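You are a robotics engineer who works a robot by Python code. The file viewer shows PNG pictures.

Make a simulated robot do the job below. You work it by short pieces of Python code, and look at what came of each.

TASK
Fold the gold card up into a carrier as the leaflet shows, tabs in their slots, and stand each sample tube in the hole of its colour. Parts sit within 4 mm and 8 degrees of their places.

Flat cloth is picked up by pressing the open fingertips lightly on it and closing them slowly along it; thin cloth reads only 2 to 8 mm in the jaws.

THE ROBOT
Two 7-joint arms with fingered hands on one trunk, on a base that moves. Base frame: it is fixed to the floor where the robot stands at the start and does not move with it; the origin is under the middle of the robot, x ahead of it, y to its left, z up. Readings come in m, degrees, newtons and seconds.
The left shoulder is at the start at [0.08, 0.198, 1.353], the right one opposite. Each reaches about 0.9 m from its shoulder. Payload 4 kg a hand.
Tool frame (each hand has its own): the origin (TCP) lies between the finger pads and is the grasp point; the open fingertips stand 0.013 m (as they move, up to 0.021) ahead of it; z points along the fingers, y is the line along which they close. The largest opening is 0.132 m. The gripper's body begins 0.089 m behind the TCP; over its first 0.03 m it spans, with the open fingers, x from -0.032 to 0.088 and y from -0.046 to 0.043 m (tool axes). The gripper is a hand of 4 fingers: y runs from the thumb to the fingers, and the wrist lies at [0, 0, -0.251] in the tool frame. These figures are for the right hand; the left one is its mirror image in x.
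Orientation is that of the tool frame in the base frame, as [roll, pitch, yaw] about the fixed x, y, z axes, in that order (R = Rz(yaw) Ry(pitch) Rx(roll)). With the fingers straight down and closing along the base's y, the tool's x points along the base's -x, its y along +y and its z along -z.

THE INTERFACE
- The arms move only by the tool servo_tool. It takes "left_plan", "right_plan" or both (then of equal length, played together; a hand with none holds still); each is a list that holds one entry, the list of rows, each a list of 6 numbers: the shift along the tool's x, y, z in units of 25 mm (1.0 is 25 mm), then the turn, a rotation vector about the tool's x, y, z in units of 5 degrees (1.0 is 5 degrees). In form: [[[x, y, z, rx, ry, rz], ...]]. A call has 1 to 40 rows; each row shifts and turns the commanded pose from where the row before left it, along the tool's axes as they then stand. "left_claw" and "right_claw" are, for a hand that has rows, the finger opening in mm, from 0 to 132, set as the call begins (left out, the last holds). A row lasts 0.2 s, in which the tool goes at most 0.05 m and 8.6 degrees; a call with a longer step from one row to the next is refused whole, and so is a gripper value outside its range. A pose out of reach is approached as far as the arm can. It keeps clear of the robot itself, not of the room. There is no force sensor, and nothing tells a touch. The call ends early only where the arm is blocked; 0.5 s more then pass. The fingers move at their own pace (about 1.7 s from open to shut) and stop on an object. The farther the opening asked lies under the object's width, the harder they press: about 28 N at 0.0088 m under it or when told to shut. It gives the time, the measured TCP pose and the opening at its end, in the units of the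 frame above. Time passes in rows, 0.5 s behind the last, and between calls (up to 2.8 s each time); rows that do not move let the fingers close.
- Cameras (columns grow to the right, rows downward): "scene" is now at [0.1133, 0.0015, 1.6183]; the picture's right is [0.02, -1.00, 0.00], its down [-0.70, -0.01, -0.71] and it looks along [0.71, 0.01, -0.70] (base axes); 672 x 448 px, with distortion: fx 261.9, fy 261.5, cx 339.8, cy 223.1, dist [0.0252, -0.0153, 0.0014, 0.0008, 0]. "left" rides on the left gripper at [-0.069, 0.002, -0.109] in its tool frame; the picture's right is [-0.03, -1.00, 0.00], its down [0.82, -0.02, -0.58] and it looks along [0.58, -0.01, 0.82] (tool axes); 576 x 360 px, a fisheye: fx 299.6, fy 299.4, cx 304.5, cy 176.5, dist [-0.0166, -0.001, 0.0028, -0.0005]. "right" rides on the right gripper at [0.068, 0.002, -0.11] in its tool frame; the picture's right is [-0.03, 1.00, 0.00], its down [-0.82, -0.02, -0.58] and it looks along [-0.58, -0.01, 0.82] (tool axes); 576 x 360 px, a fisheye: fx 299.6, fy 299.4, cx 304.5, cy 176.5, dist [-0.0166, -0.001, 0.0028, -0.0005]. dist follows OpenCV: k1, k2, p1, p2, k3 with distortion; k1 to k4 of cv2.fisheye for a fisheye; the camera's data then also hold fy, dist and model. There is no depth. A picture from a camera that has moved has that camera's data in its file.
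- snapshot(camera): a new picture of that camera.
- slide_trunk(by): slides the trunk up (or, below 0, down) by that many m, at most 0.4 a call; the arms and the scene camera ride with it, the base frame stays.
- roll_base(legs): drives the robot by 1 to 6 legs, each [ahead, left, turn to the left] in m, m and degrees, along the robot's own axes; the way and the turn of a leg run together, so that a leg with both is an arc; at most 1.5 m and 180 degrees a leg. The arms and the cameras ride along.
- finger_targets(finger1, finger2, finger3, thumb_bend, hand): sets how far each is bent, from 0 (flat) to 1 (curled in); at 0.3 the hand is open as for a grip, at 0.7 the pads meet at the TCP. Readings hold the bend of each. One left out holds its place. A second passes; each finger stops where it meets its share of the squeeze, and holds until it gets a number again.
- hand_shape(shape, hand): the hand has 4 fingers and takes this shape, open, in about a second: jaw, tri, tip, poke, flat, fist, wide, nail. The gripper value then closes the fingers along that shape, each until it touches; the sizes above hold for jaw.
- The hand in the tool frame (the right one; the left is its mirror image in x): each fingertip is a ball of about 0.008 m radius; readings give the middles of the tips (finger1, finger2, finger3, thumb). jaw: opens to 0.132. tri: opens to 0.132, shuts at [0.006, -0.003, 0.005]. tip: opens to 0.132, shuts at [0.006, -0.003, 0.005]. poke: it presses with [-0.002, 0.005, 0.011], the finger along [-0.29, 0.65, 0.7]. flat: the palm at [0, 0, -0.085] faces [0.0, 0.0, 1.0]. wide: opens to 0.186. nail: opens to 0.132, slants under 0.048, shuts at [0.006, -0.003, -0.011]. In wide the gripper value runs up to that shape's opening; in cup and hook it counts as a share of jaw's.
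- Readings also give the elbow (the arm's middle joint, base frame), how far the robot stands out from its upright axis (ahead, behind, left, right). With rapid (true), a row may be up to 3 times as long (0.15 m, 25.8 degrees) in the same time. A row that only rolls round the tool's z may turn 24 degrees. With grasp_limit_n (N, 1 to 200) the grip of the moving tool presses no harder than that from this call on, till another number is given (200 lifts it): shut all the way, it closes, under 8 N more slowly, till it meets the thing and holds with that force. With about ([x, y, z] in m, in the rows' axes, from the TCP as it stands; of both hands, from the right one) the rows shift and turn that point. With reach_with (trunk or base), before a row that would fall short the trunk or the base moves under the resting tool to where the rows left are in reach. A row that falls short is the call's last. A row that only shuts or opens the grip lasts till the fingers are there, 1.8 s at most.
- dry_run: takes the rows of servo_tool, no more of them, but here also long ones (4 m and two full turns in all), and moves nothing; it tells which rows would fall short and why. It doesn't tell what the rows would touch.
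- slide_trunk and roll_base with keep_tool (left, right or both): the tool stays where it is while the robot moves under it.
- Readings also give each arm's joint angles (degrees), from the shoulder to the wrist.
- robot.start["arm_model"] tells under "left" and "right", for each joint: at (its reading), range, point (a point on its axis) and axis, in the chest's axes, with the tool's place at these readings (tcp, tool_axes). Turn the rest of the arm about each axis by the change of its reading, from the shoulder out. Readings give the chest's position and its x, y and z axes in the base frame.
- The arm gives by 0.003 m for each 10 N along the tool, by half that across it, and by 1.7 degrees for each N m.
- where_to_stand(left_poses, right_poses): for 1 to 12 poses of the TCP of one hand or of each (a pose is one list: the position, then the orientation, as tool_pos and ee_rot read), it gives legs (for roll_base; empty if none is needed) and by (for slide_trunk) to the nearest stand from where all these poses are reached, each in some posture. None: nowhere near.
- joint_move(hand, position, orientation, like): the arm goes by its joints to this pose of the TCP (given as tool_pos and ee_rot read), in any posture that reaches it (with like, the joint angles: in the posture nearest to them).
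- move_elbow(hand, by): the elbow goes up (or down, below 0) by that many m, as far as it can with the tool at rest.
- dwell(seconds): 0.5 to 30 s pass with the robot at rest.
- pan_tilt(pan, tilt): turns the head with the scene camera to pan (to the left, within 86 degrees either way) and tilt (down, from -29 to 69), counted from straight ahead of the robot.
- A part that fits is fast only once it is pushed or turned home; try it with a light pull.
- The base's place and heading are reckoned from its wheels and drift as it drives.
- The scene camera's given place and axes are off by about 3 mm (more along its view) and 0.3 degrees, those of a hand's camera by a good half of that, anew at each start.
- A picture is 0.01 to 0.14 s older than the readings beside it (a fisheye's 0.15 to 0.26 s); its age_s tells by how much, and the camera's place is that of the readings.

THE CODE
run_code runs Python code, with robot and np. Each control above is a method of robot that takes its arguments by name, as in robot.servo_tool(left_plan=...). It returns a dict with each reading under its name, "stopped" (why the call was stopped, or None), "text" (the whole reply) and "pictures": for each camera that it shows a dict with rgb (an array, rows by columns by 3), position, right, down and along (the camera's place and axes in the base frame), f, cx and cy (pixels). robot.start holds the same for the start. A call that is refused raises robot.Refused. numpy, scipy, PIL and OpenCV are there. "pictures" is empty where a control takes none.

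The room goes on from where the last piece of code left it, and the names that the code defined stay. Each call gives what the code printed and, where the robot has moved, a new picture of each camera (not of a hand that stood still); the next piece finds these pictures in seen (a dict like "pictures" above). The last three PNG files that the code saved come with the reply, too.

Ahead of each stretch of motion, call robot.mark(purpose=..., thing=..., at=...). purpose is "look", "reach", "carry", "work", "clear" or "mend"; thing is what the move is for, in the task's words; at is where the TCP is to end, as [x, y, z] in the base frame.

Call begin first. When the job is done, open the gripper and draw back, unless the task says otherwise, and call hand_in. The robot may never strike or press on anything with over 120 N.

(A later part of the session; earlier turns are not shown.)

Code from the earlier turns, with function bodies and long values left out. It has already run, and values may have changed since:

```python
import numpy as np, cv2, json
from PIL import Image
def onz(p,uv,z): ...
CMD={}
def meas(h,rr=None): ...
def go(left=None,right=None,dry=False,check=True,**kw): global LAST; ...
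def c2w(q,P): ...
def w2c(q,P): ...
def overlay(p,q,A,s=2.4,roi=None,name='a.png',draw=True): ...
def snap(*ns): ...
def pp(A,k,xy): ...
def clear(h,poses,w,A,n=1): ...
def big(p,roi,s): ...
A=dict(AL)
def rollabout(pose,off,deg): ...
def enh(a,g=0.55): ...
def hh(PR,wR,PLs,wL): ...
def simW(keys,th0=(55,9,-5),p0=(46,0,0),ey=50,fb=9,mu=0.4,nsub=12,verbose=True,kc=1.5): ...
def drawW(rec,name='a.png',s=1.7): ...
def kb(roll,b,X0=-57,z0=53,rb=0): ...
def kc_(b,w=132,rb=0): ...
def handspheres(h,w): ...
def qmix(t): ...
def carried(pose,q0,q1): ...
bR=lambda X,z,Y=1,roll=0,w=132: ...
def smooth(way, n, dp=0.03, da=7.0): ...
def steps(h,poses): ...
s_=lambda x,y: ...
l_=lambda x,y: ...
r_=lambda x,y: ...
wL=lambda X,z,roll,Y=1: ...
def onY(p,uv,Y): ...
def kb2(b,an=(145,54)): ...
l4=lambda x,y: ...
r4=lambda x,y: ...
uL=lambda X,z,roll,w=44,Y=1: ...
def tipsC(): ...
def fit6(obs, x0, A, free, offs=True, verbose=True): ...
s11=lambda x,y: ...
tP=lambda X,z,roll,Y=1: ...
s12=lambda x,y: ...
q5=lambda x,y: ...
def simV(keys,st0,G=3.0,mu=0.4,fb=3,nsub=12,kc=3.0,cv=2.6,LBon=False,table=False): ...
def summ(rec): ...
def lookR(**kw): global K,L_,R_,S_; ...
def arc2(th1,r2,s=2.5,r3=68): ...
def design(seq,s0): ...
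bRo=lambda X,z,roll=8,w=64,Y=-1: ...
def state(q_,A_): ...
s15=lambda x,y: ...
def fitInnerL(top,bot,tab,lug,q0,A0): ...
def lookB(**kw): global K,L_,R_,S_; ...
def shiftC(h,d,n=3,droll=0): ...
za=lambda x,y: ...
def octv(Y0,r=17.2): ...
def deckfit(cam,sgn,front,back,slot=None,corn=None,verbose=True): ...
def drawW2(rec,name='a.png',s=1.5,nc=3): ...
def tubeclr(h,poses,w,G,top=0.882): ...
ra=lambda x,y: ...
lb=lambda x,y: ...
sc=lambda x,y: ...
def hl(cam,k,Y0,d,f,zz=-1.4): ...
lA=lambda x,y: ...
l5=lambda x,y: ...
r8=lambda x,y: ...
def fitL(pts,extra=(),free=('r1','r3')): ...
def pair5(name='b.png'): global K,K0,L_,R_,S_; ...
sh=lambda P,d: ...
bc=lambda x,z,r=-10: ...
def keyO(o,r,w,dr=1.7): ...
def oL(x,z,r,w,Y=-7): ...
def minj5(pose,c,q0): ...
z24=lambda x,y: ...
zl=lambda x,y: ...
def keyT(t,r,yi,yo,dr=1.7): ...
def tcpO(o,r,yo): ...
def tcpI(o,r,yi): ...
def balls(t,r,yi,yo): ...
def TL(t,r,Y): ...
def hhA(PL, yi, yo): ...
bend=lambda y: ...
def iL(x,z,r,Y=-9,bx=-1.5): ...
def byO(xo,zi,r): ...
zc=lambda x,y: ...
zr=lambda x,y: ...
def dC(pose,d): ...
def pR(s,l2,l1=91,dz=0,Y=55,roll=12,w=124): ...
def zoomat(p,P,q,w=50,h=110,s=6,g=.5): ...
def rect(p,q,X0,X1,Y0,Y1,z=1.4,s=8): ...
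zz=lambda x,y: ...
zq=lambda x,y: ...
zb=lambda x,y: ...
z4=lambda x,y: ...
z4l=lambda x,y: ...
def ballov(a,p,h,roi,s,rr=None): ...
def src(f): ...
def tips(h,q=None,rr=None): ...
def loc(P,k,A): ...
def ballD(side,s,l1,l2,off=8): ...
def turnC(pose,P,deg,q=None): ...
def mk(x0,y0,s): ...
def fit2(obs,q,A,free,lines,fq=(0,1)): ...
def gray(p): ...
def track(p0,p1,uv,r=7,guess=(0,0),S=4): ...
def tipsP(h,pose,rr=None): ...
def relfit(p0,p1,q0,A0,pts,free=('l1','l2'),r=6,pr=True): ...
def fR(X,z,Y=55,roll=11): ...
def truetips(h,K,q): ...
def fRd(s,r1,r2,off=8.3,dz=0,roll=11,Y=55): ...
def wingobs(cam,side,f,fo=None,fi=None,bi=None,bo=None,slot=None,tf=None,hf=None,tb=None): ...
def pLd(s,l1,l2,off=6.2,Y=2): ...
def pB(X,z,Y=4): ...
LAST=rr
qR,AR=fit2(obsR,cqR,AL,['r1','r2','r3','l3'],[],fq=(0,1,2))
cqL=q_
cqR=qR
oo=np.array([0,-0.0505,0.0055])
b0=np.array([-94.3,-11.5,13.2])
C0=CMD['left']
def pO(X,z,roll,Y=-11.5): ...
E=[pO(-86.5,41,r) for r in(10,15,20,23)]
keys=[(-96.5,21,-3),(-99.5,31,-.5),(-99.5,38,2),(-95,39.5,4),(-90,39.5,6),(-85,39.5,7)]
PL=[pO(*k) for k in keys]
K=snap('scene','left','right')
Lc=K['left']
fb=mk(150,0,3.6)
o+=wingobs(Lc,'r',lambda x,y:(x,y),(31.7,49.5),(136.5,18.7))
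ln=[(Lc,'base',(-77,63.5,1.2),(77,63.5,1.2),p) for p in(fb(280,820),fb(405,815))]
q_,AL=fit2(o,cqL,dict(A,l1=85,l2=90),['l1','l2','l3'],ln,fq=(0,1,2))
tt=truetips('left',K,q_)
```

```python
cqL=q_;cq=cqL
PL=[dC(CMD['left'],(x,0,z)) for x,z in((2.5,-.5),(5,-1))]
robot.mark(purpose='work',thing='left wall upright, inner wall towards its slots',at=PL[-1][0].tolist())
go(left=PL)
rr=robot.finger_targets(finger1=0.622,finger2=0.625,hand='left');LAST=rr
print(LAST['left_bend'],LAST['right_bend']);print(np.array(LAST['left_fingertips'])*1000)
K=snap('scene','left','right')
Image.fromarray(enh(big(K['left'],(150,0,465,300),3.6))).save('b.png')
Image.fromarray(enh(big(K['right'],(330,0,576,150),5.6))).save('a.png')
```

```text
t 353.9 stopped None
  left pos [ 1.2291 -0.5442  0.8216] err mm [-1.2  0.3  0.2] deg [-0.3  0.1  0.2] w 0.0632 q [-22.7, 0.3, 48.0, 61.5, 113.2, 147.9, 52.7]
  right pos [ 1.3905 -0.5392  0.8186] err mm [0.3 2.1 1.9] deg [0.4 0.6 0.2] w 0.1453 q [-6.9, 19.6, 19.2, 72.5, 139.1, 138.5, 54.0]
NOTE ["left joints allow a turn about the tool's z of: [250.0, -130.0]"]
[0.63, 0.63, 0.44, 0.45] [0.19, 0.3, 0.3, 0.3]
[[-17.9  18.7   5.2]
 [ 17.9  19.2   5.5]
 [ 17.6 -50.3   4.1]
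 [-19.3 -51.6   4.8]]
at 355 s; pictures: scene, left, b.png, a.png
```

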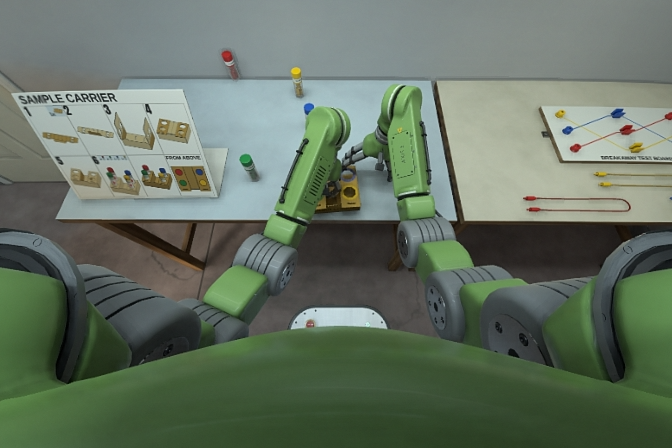

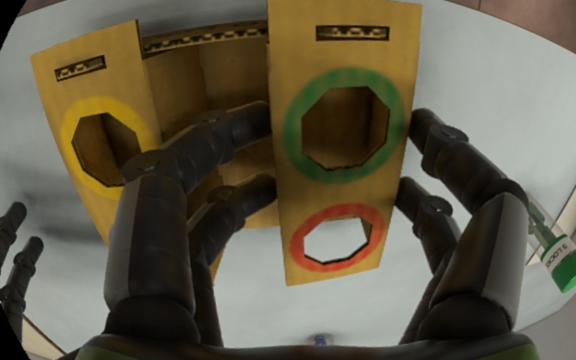

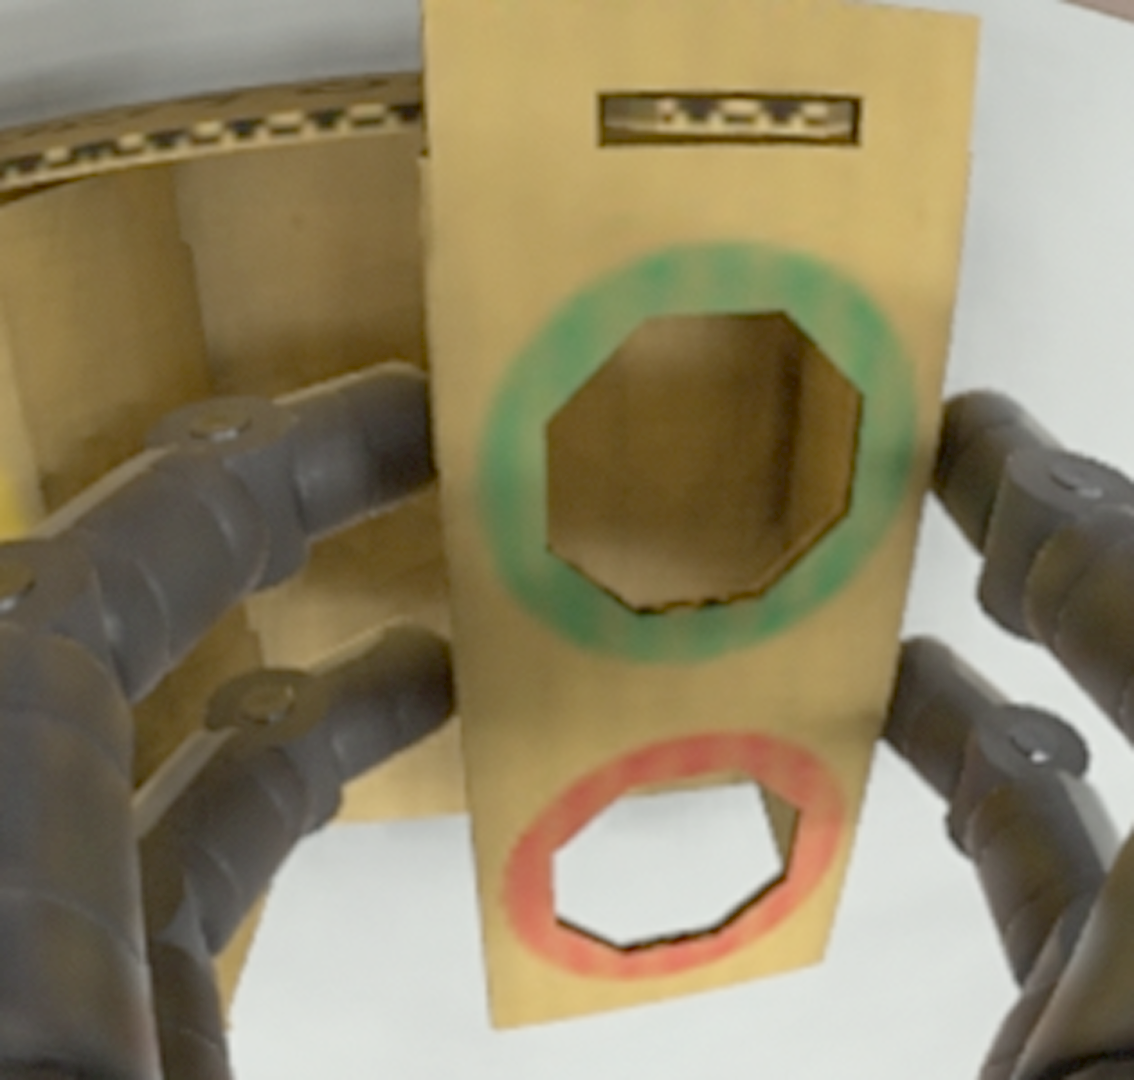

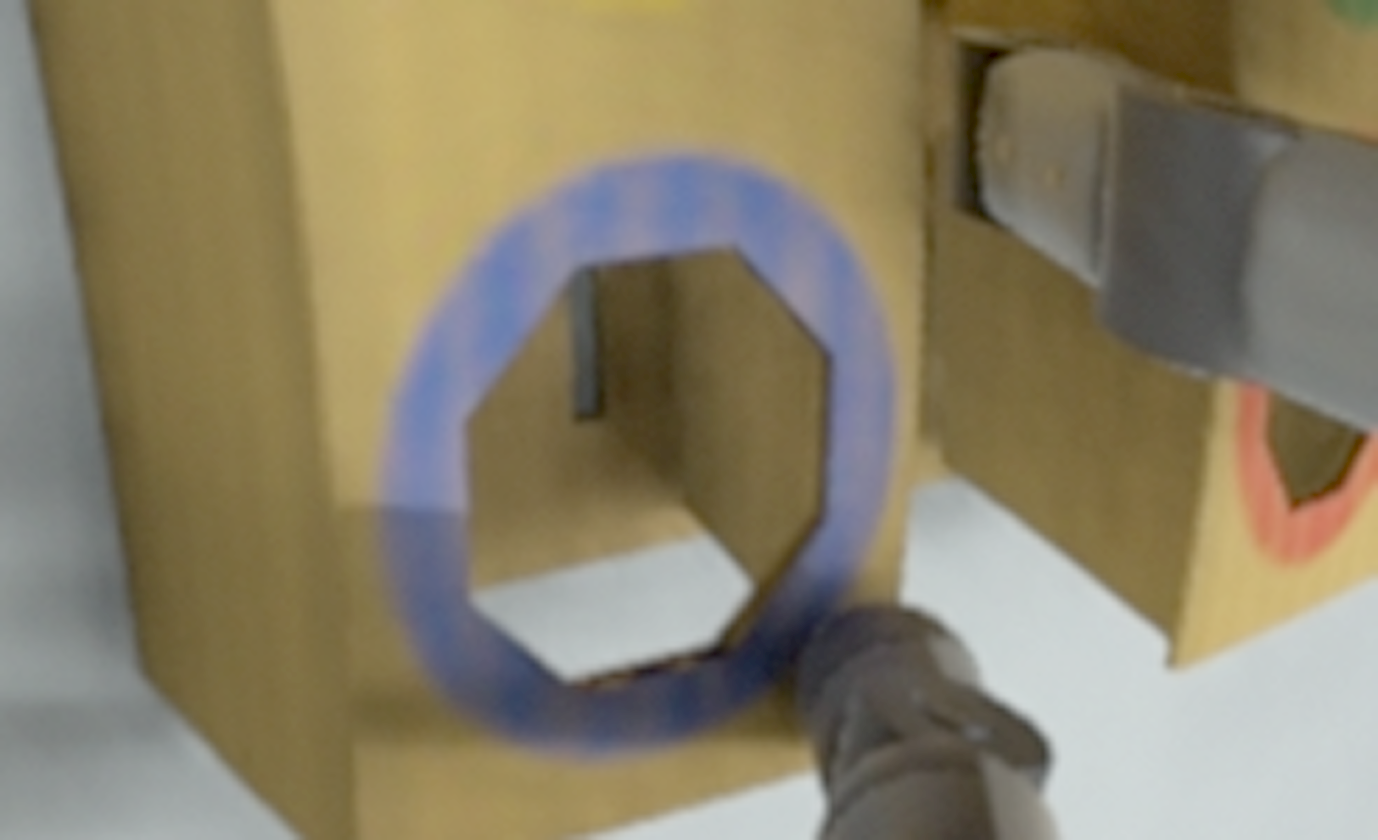

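```python
K=snap('scene','left','right');Lc=K['left'];Rc=K['right']
Image.fromarray(enh(big(K['left'],(20,0,435,300),3.6))).save('b.png')
Image.fromarray(enh(big(K['right'],(470,0,576,130),9),0.5)).save('a.png')
Image.fromarray(enh(big(K['right'],(330,0,576,150),5.6))).save('c.png')
```

```text
at 355 s; pictures: b.png, a.png, c.png
```

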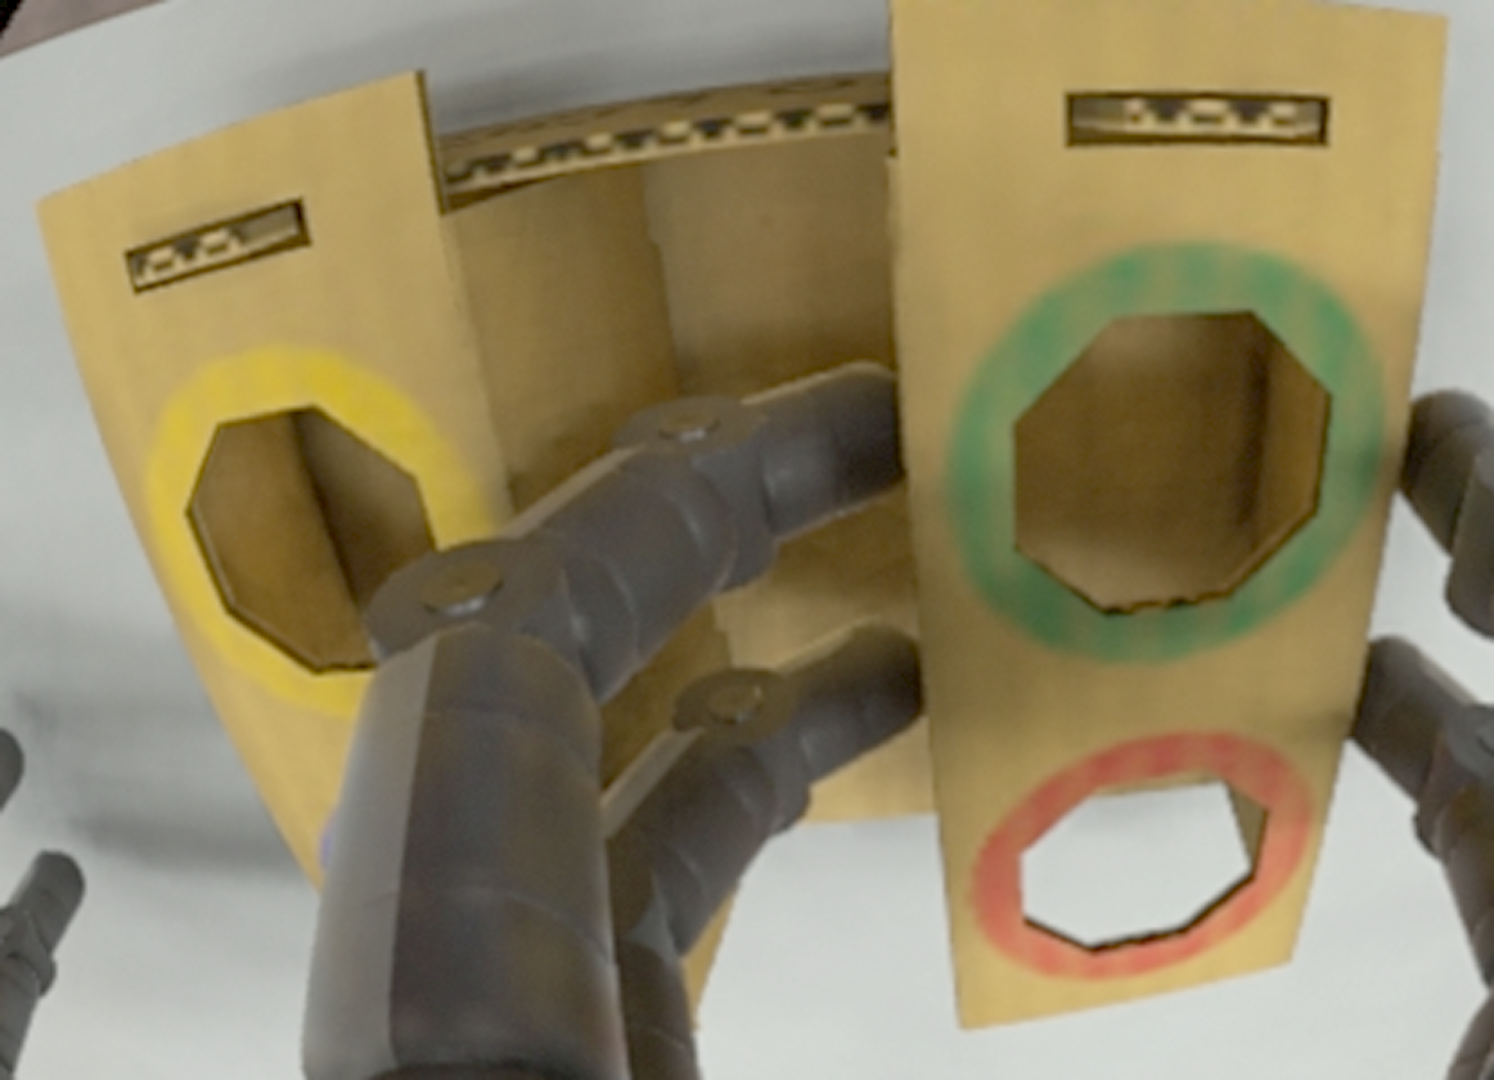

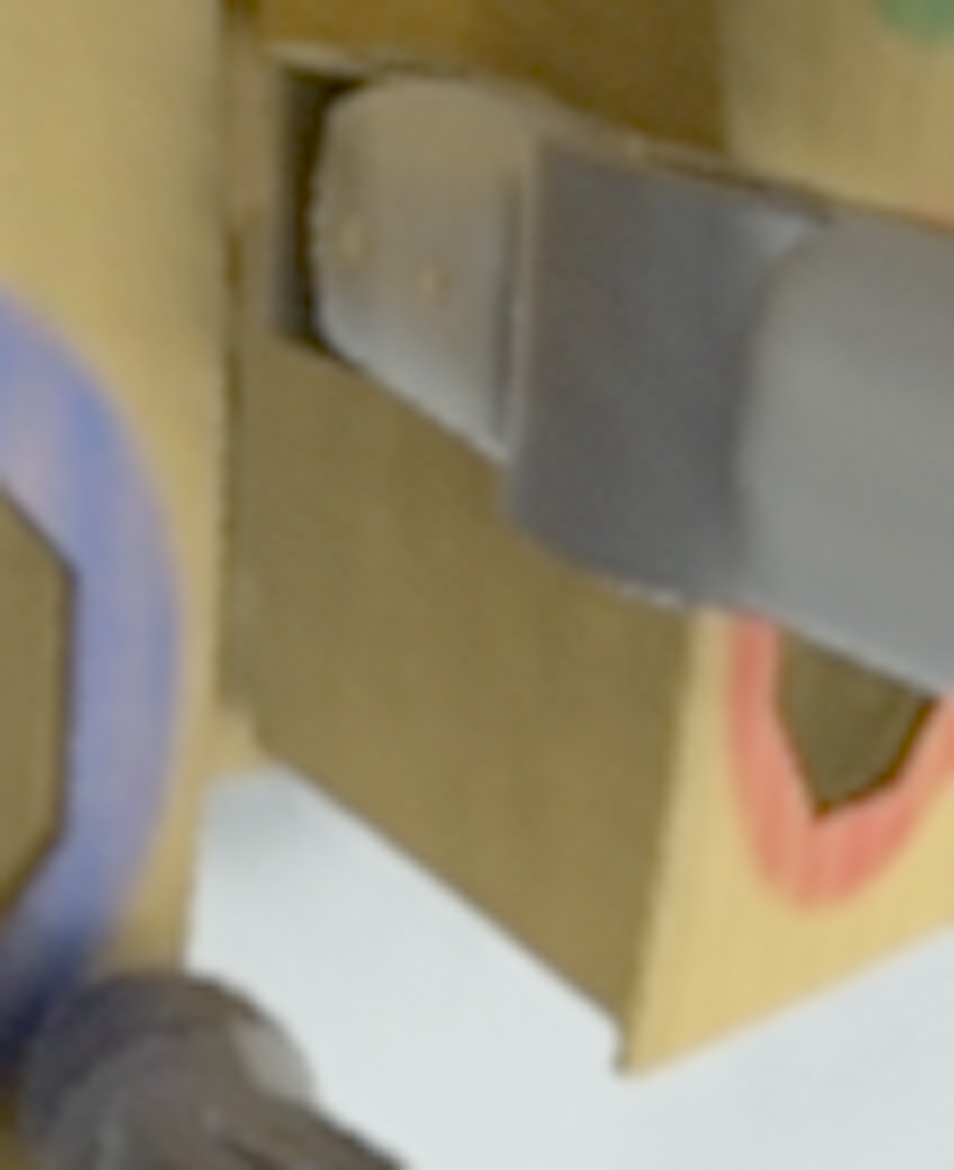

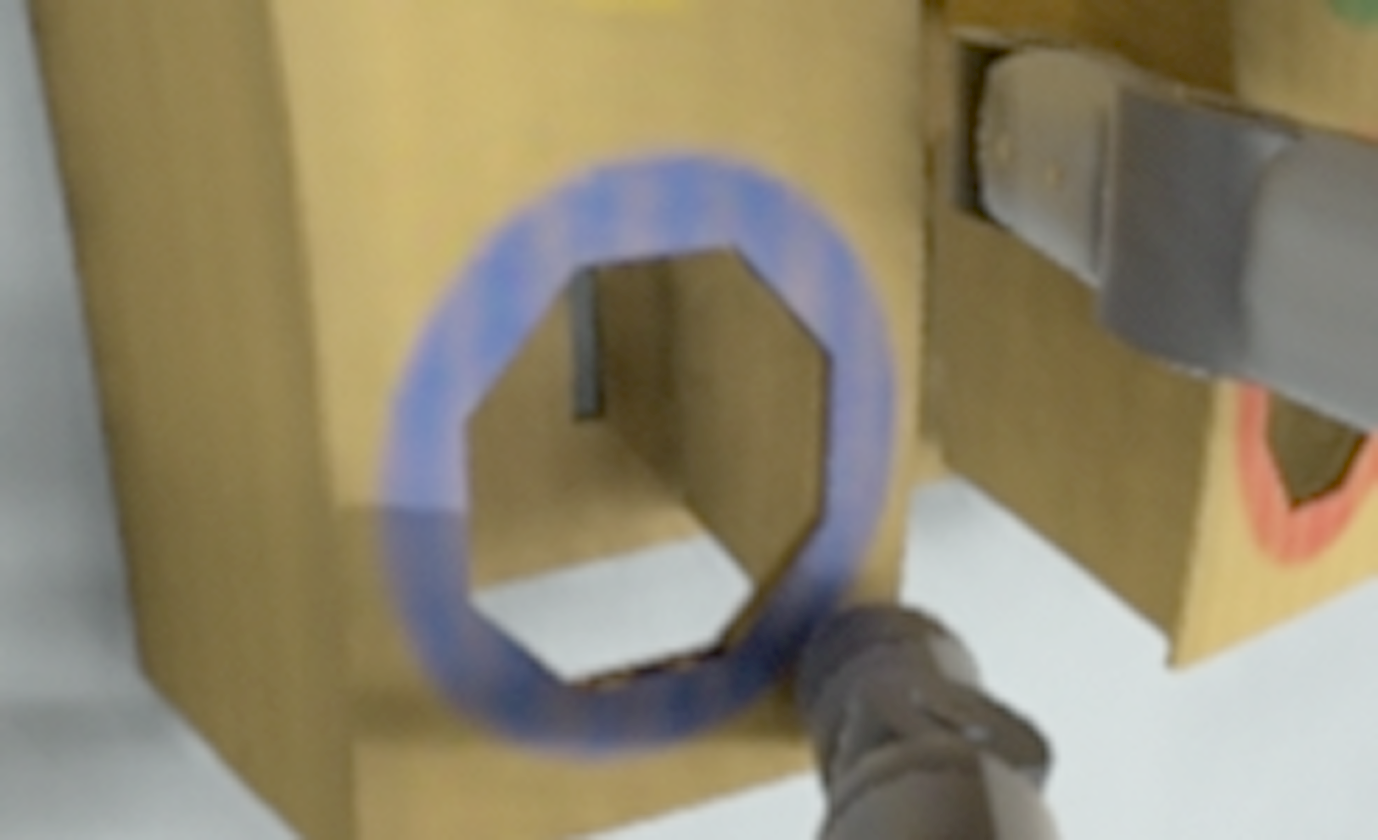

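```python
fb=mk(20,0,3.6);fa=mk(470,0,9);fc=mk(330,0,5.6)
o=wingobs(Lc,'l',fb,(1449,18),None,(960,1030),(1290,961),[(1066,92),(1332,95),(1328,147),(1067,148)])
o+=wingobs(Lc,'r',fb,(35,205),(415,70),None,None,[(302,198),(124,253),(135,294),(312,243)])
ln=[(Lc,'base',(-77,63.5,1.2),(77,63.5,1.2),p) for p in(fb(810,823),fb(935,815),fb(1110,795),fb(1220,784))]
q_,AL=fit2(o,cqL,dict(A,l1=91,l2=86),['l1','l2','r1'],ln,fq=(0,1,2))
obsR=[(Rc,'r3',(43.5,57,1.2),fc(688,498)),(Rc,'l3',(43.5,57,-1.2),fa(256,745)),(Rc,'l2',(54,63.5,-1.2),fa(626,1080)),
(Rc,'base',(26.2,46.5,1.2),fc(573,424)),(Rc,'base',(21.8,46.5,1.2),fc(606,419)),(Rc,'base',(78,63.5,0),fc(139,667))]
hole=[(-7.15,-17.25,577,268),(7.15,-17.25,735,246),(17.25,-7.15,833,357),(17.25,7.15,827,527),(7.15,17.25,725,655),(-7.15,17.25,568,690),(-17.25,7.15,467,600),(-17.25,-7.15,465,424)]
obsR+=[(Rc,'r2',(26.7+a,30.5+b,-1.2),fc(x,y)) for a,b,x,y in hole]
ln=[(Rc,'base',(-77,63.5,1.2),(77,63.5,1.2),p) for p in(fa(215,782),fa(275,768),fc(480,592),fc(700,538))]
qR,AR=fit2(obsR,cqR,AL,['r1','r2','r3','l2','l3'],ln,fq=(0,1,2))
for k,xy in(('l2',(0,0)),('l3',(0,0)),('l3',(46.5,0))): print(pp(AR,k,xy).round(1))
overlay(Rc,qR,AR,s=9,roi=(470,0,576,130),name='a.png');
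tt=truetips('left',K,q_);print(tt.round(1));tr=truetips('right',K,qR);print(tr.round(1),loc(tr[:1],'r2',AR).round(1))
```

```text
[0.8392 0.0873 5.3001 0.7825] {'e': 89.0, 'r1': 91.3, 'r2': 84.5, 'r3': 81.0, 'l1': 92.4, 'l2': 81.7, 'l3': 86.5} res [[3.1, 0.3], [1.2, 0.2], [1.1, -1.0], [-0.3, 0.7], [-0.8, 1.0], [-0.6, 0.2], [-0.5, 0.1], [-2.2, -1.0], [-0.1, -0.0], [0.0, 0.0], [0.2, -0.6], [0.2, -0.2], [0.1, 0.8], [-0.7, 0.0], [-1.4, 0.0], [-0.7, 0.0], [-1.0, 0.0]]
[0.8453 0.0878 5.9972 0.7825] {'e': 89.0, 'r1': 92.9, 'r2': 83.7, 'r3': 81.2, 'l1': 92.4, 'l2': 82.9, 'l3': 103.5} res [[0.1, 2.1], [-0.1, -1.8], [0.3, 0.3], [-0.0, 1.4], [0.0, 1.0], [0.6, 4.1], [-1.6, -1.1], [-0.7, -1.1], [0.4, -0.7], [0.6, -1.2], [0.8, -0.1], [2.7, 0.2], [-0.3, 0.2], [-2.0, -0.8], [0.6, 0.0], [0.5, 0.0], [1.7, 0.0], [1.0, 0.0]]
[[-75.2   0.   44.3]]
[[-21.6   0.   48.7]]
[[-28.8   0.    2.7]]
[[-14.5 -27.8  29.7]
 [-12.5   8.   29.2]
 [-81.2  10.8  39.2]
 [-84.2 -26.   38.8]]
[[ 27.9  53.8  52. ]
 [ 44.6  87.2  43.2]
 [187.7  57.2  13. ]
 [179.3  22.1  12.9]] [[47.3 53.8  4.9]]
at 355 s; pictures: a.png
```

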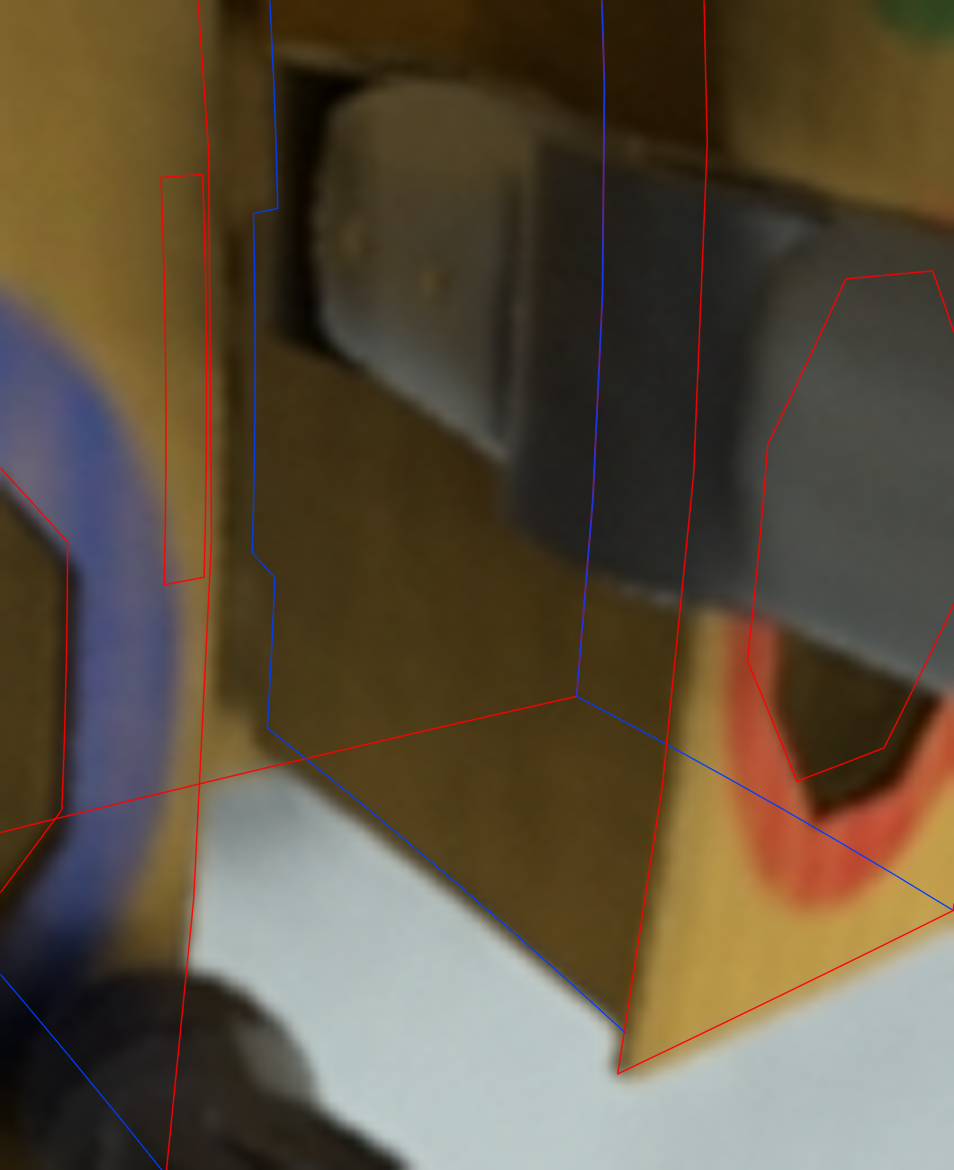

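```python
cqL=q_;cqR=qR;cq=cqL;A.update(l1=92.4,l2=82.3,l3=103,r1=92,r2=84.5);K0=K
go(left=[dC(CMD['left'],(0,0,z)) for z in(-1.7,-3.3)])
K1=snap('left','right')
rr=robot.finger_targets(finger1=0.61,finger2=0.612,hand='left');LAST=rr
print(LAST['left_bend'],LAST['right_bend']);print(np.array(LAST['left_fingertips'])*1000)
K=snap('left','right')
Image.fromarray(enh(big(K['left'],(150,0,465,300),3.6))).save('b.png')
Image.fromarray(np.hstack([enh(big(k['right'],(480,0,560,130),6),0.5) for k in(K0,K1,K)])).save('a.png')
```

```text
t 355.9 stopped None
  left pos [ 1.2297 -0.5449  0.8175] err mm [-0.6 -0.4 -0.6] deg [-0.1  0.2  0.2] w 0.0536 q [-22.8, 0.4, 47.1, 61.9, 113.7, 147.1, 53.4]
  right pos [ 1.3904 -0.5393  0.8186] err mm [0.2 2.  1.9] deg [0.4 0.6 0.2] w 0.1453 q [-6.9, 19.6, 19.1, 72.5, 139.1, 138.4, 54.0]
NOTE ["left joints allow a turn about the tool's z of: [250.0, -130.0]"]
[0.61, 0.61, 0.42, 0.45] [0.19, 0.3, 0.3, 0.3]
[[-17.4  23.6   5.3]
 [ 18.2  22.6   4.4]
 [ 17.5 -54.8   3.7]
 [-19.3 -52.6   6.2]]
at 357 s; pictures: scene, left, b.png, a.png
```

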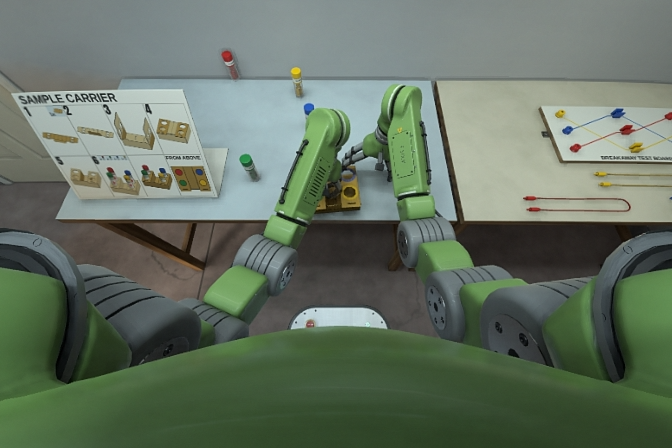

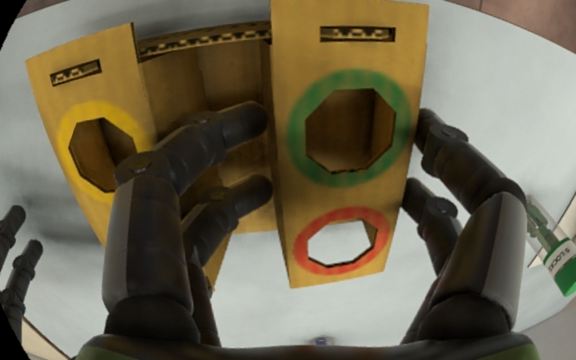

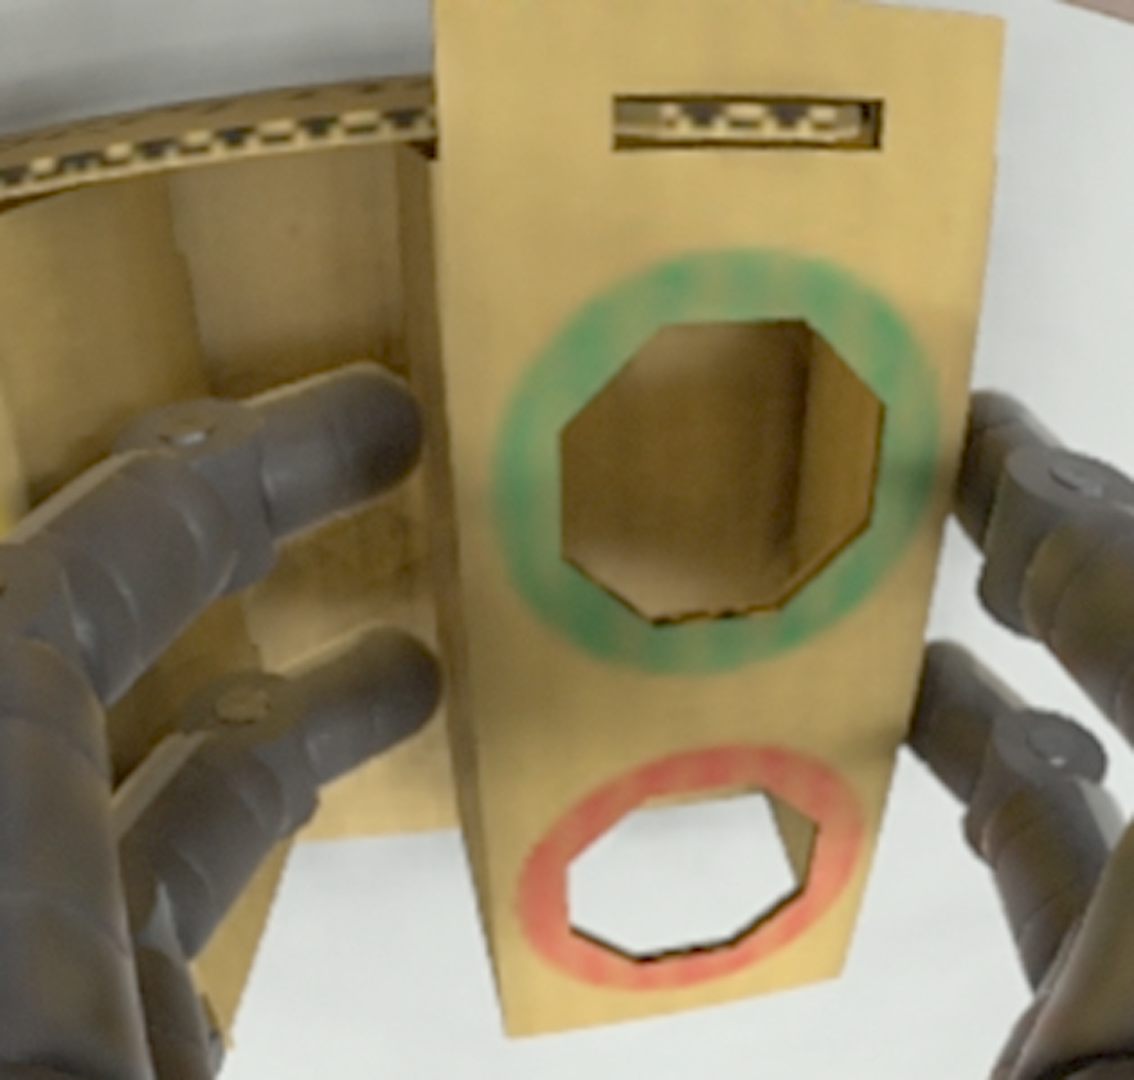

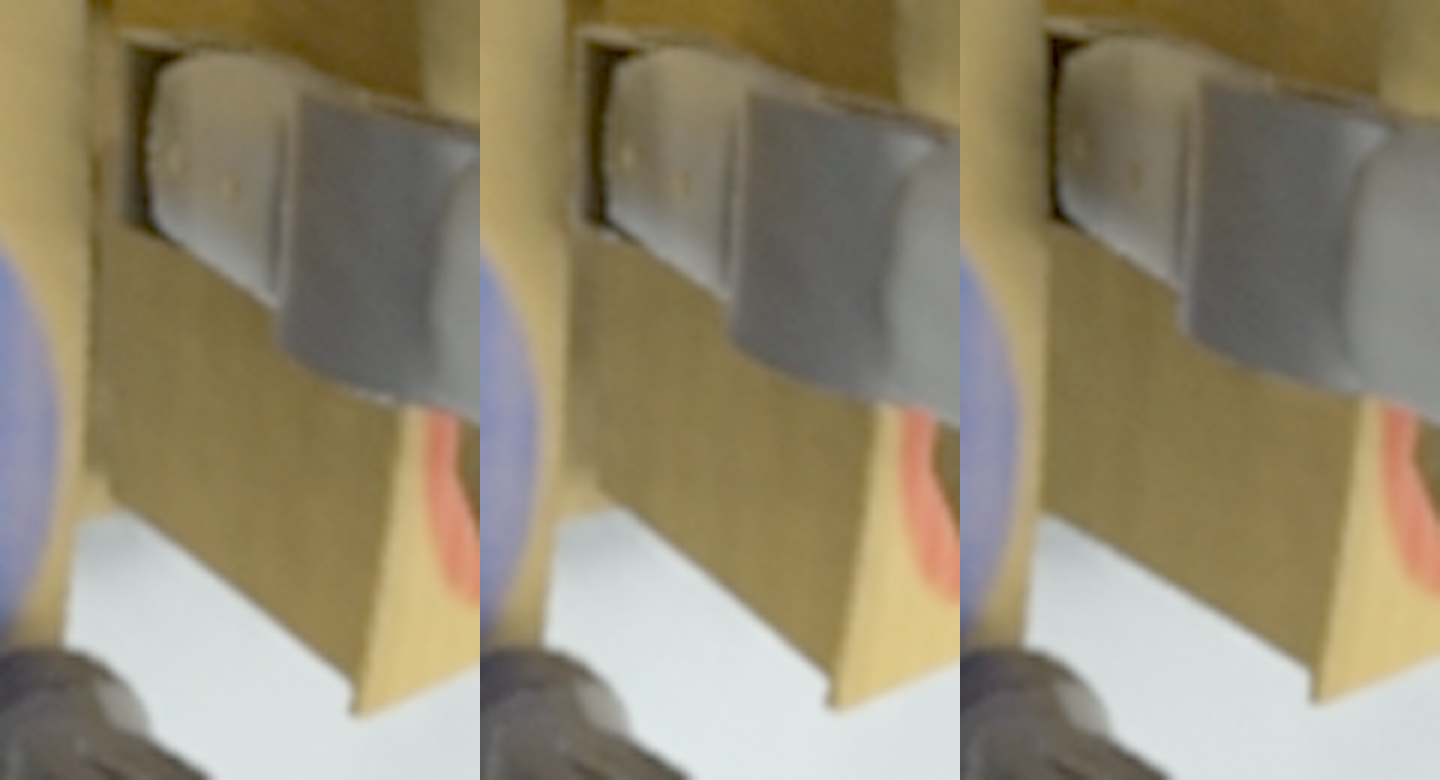

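```python
K=snap('scene','left','right');Lc=K['left'];Rc=K['right']
Image.fromarray(enh(big(K['left'],(20,0,435,300),3.6))).save('b.png')
Image.fromarray(enh(big(K['left'],(235,25,305,135),10),0.45)).save('a.png')
print(robot.dry_run(left_plan=[[[0,0,0,0,0,0]]])['text'][:400])
```

```text
every row is in reach
left fingertips at the last pose, as now bent (base frame): [[1.241, -0.57, 0.809], [1.256, -0.537, 0.809], [1.186, -0.505, 0.821], [1.173, -0.54, 0.818]]
at 357 s; pictures: scene, b.png, a.png
```

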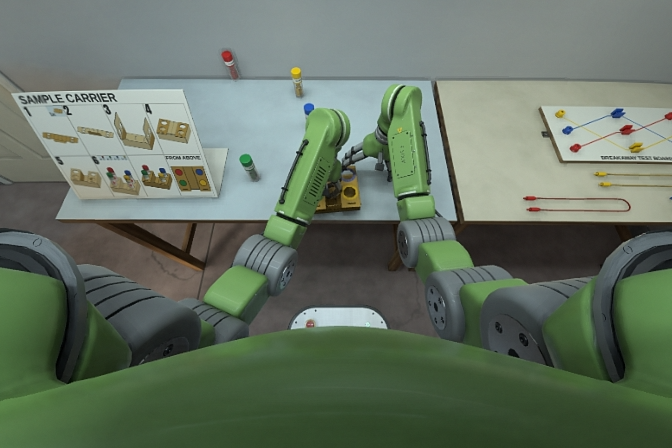

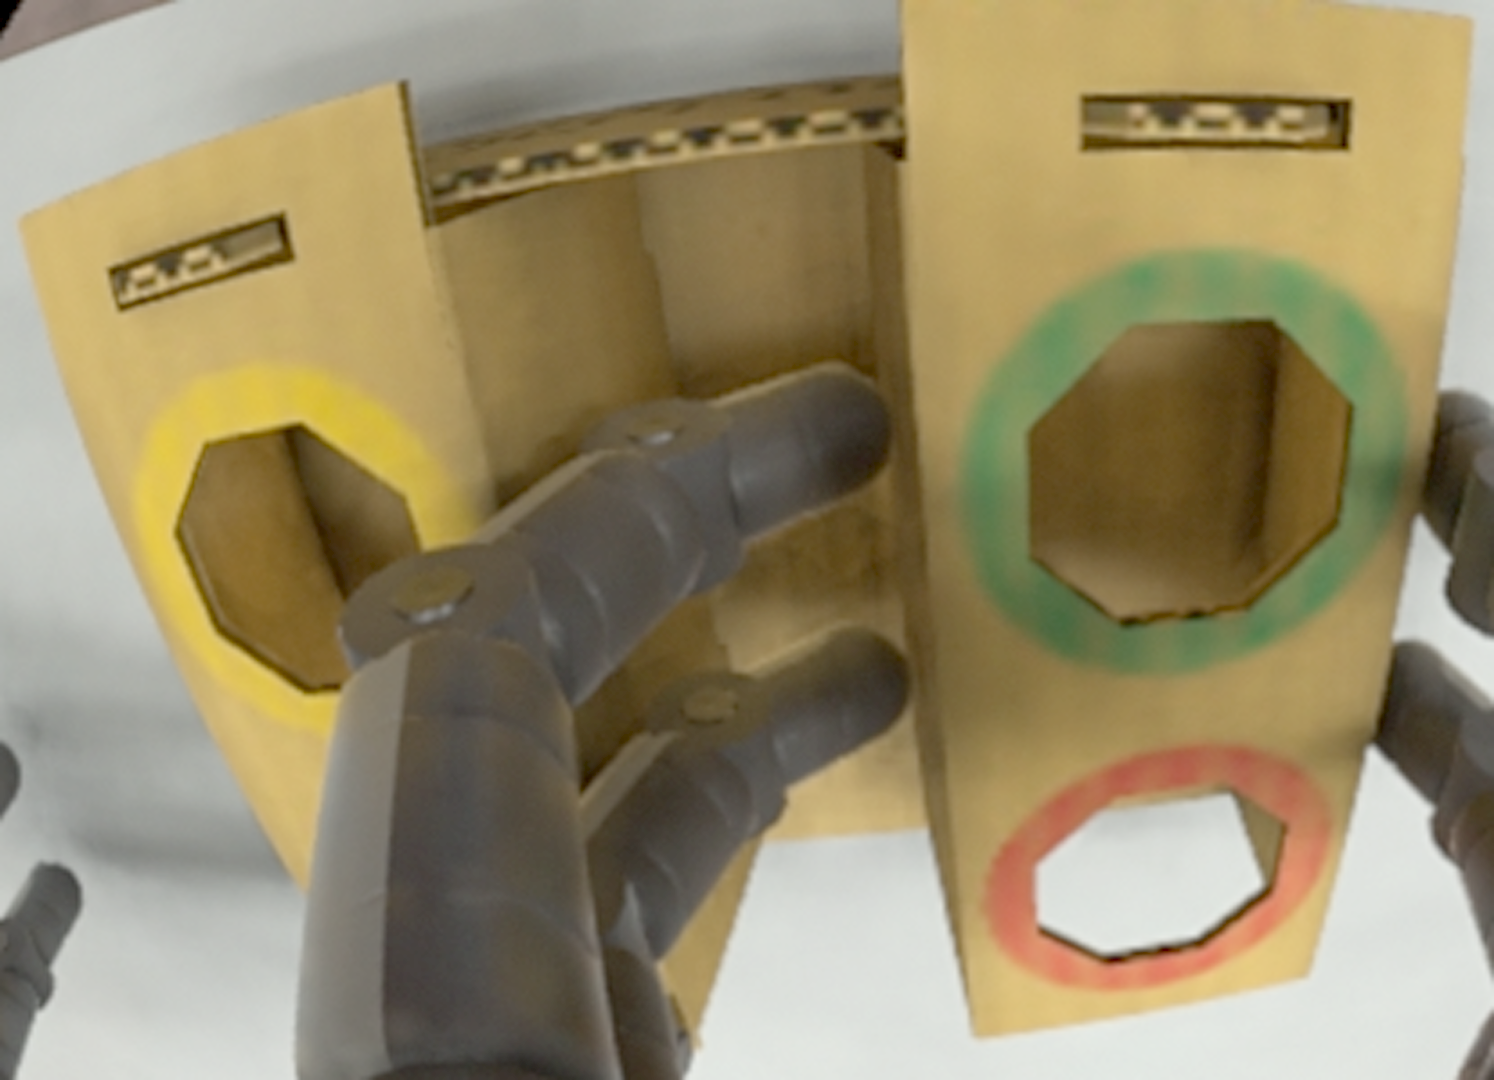

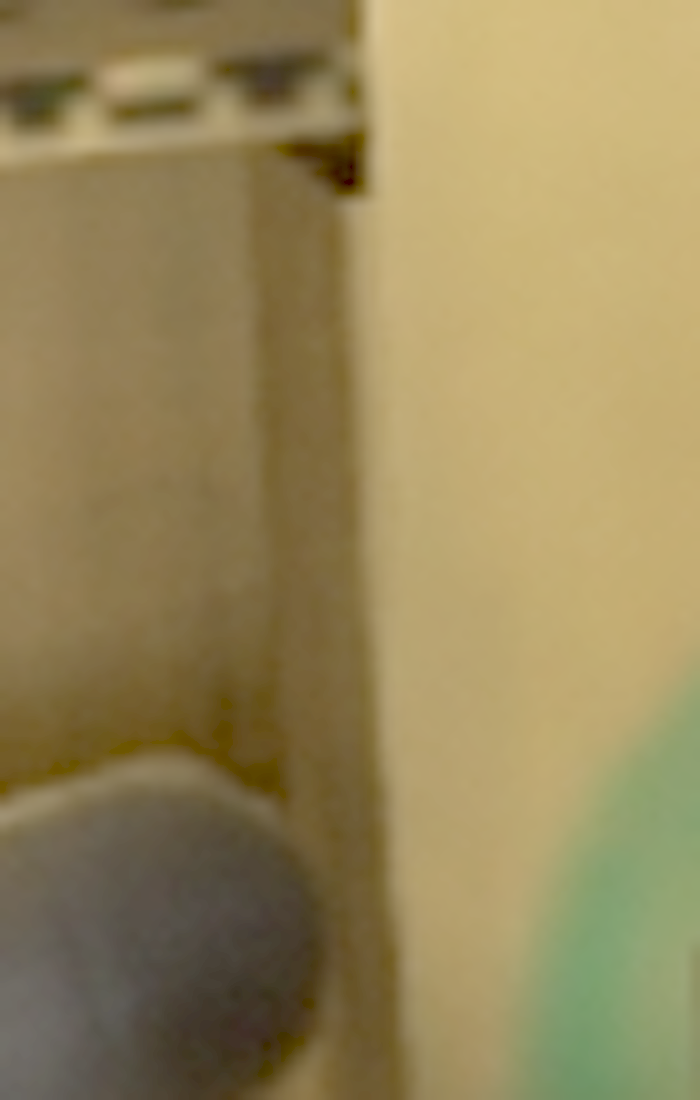

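```python
fb=mk(20,0,3.6);fa=mk(235,25,10)
o=wingobs(Lc,'l',fb,(1474,20),None,(975,1038),(1308,975),[(1080,95),(1354,99),(1349,151),(1080,152)])
o+=wingobs(Lc,'r',fb,(19,221),(399,81),None,None,[(285,212),(108,269),(119,311),(296,258)])
ln=[(Lc,'base',(-77,63.5,1.2),(77,63.5,1.2),p) for p in(fb(765,843),fb(925,829),fb(1120,805),fb(1225,793))]
ln+=[(Lc,'l3',(46.5,-60,-1.2),(46.5,60,-1.2),p) for p in(fa(262,420),fa(275,650))]
q_,AL=fit2(o,cqL,dict(A,l1=90,l2=86,l3=90),['l1','l2','l3','r1'],ln,fq=(0,1,2))
for k,xy in(('l2',(0,0)),('l3',(0,0)),('l3',(46.5,0))): print(pp(AL,k,xy).round(1))
tt=truetips('left',K,q_);print(tt.round(1))
for uv,i in((fb(826,431),0),(fb(854,684),1)): b=w2c(q_,onz(Lc,uv,c2w(q_,tt[i])[0][2]))[0];print(i,b.round(1),loc(b,'l3',AL).round(1))
overlay(Lc,q_,AL,s=10,roi=(235,25,305,135),name='a.png');
```

```text
[0.8414 0.0877 5.6333 0.7825] {'e': 89.0, 'r1': 91.6, 'r2': 84.5, 'r3': 81.0, 'l1': 90.0, 'l2': 86.1, 'l3': 88.1} res [[2.9, 0.1], [0.7, 0.2], [1.2, -0.9], [-0.3, 0.5], [-1.1, 0.7], [-0.6, 0.2], [-0.2, -0.1], [-2.5, -0.8], [-0.3, -0.3], [0.2, 0.1], [0.1, -0.4], [0.3, -0.1], [0.2, 0.8], [-1.0, 0.0], [-0.9, 0.0], [0.1, 0.0], [-0.1, 0.0], [-0.3, 0.0], [0.3, 0.0]]
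[[-77.    0.   44.3]]
[[-23.4   0.   47.9]]
[[-18.7   0.    1.7]]
[[-10.  -27.4  26. ]
 [ -9.    8.2  26.8]
 [-85.7  11.6  36.9]
 [-85.7 -25.3  34.4]]
0 [-11.5 -27.4  26. ] [[ 23.1 -27.4   9.6]]
1 [-10.9   9.4  26.8] [[22.3  9.4 10.3]]
at 357 s; pictures: a.png
```

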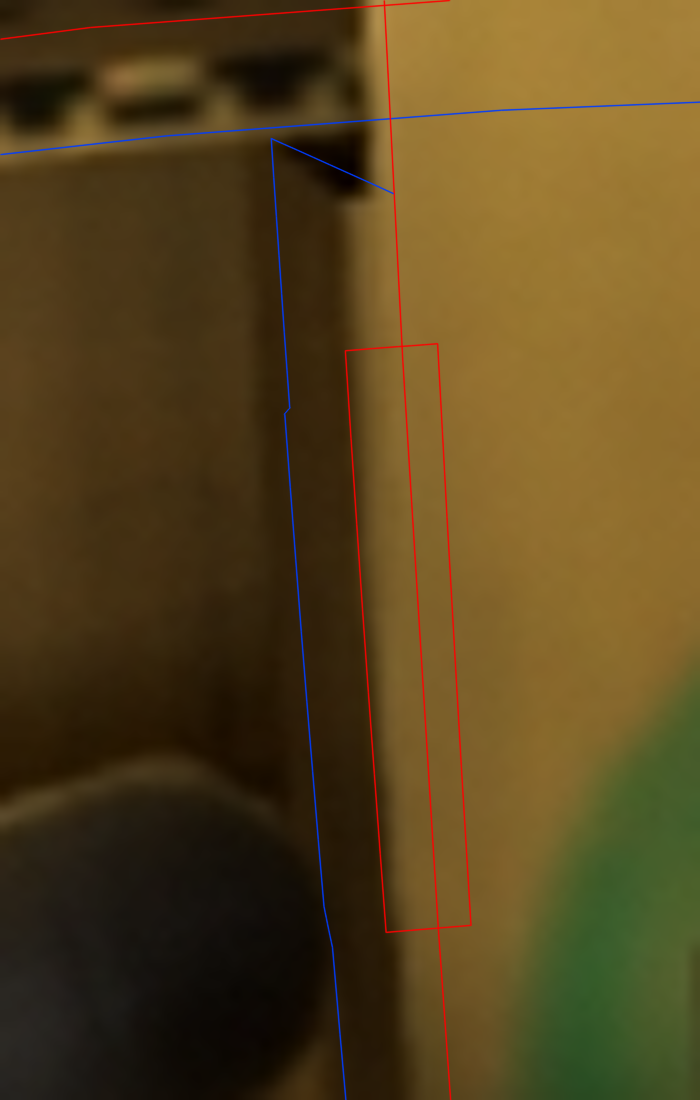

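```python
cqL=q_;cq=cqL;A.update(l1=90,l2=86.1,l3=88);K0=K
rr=robot.finger_targets(finger3=0.437,thumb_bend=0.455,hand='left');LAST=rr
print(LAST['left_bend']);print(np.array(LAST['left_fingertips'])*1000)
K=snap('left','right');Lc=K['left']
Image.fromarray(enh(big(K['left'],(20,0,435,300),3.6))).save('b.png')
oo=np.array([0,-0.0505,0.0055])
PL=[rollabout(dC(CMD['left'],(x,0,z)),oo,r) for x,z,r in((0,0,2),(-.4,0,4),(-1,0,5.7),(-1.7,-.5,7),(-2.4,-1,8),(-2.8,-2,8.5))]
print([tipsP('left',p)[[1,2]].round(1).tolist() for p in [CMD['left']]+PL]);hh([meas('right')]*6,140,PL,58)
```

```text
[0.62, 0.61, 0.43, 0.5]
[[-18.2  22.4   5. ]
 [ 18.2  22.6   4.4]
 [ 17.5 -52.8   5.1]
 [-19.8 -50.2   7.1]]
[[[-8.0, 8.1, 28.5], [-82.8, 11.5, 37.0]], [[-8.3, 8.1, 26.0], [-82.8, 11.5, 37.1]], [[-9.1, 8.1, 23.4], [-83.2, 11.5, 37.1]], [[-10.1, 8.1, 21.3], [-83.8, 11.5, 37.1]], [[-11.2, 8.1, 19.1], [-84.4, 11.5, 36.7]], [[-12.2, 8.1, 17.4], [-85.1, 11.5, 36.2]], [[-12.7, 8.1, 15.7], [-85.5, 11.5, 35.2]]]
0:f1.3/f2.8 29 | 1:f1.3/f2.8 29 | 2:f1.2/f2.8 28 | 3:f1.2/f2.8 28 | 4:wrist/wrist 26 | 5:wrist/wrist 25
at 358 s; pictures: scene, b.png
```

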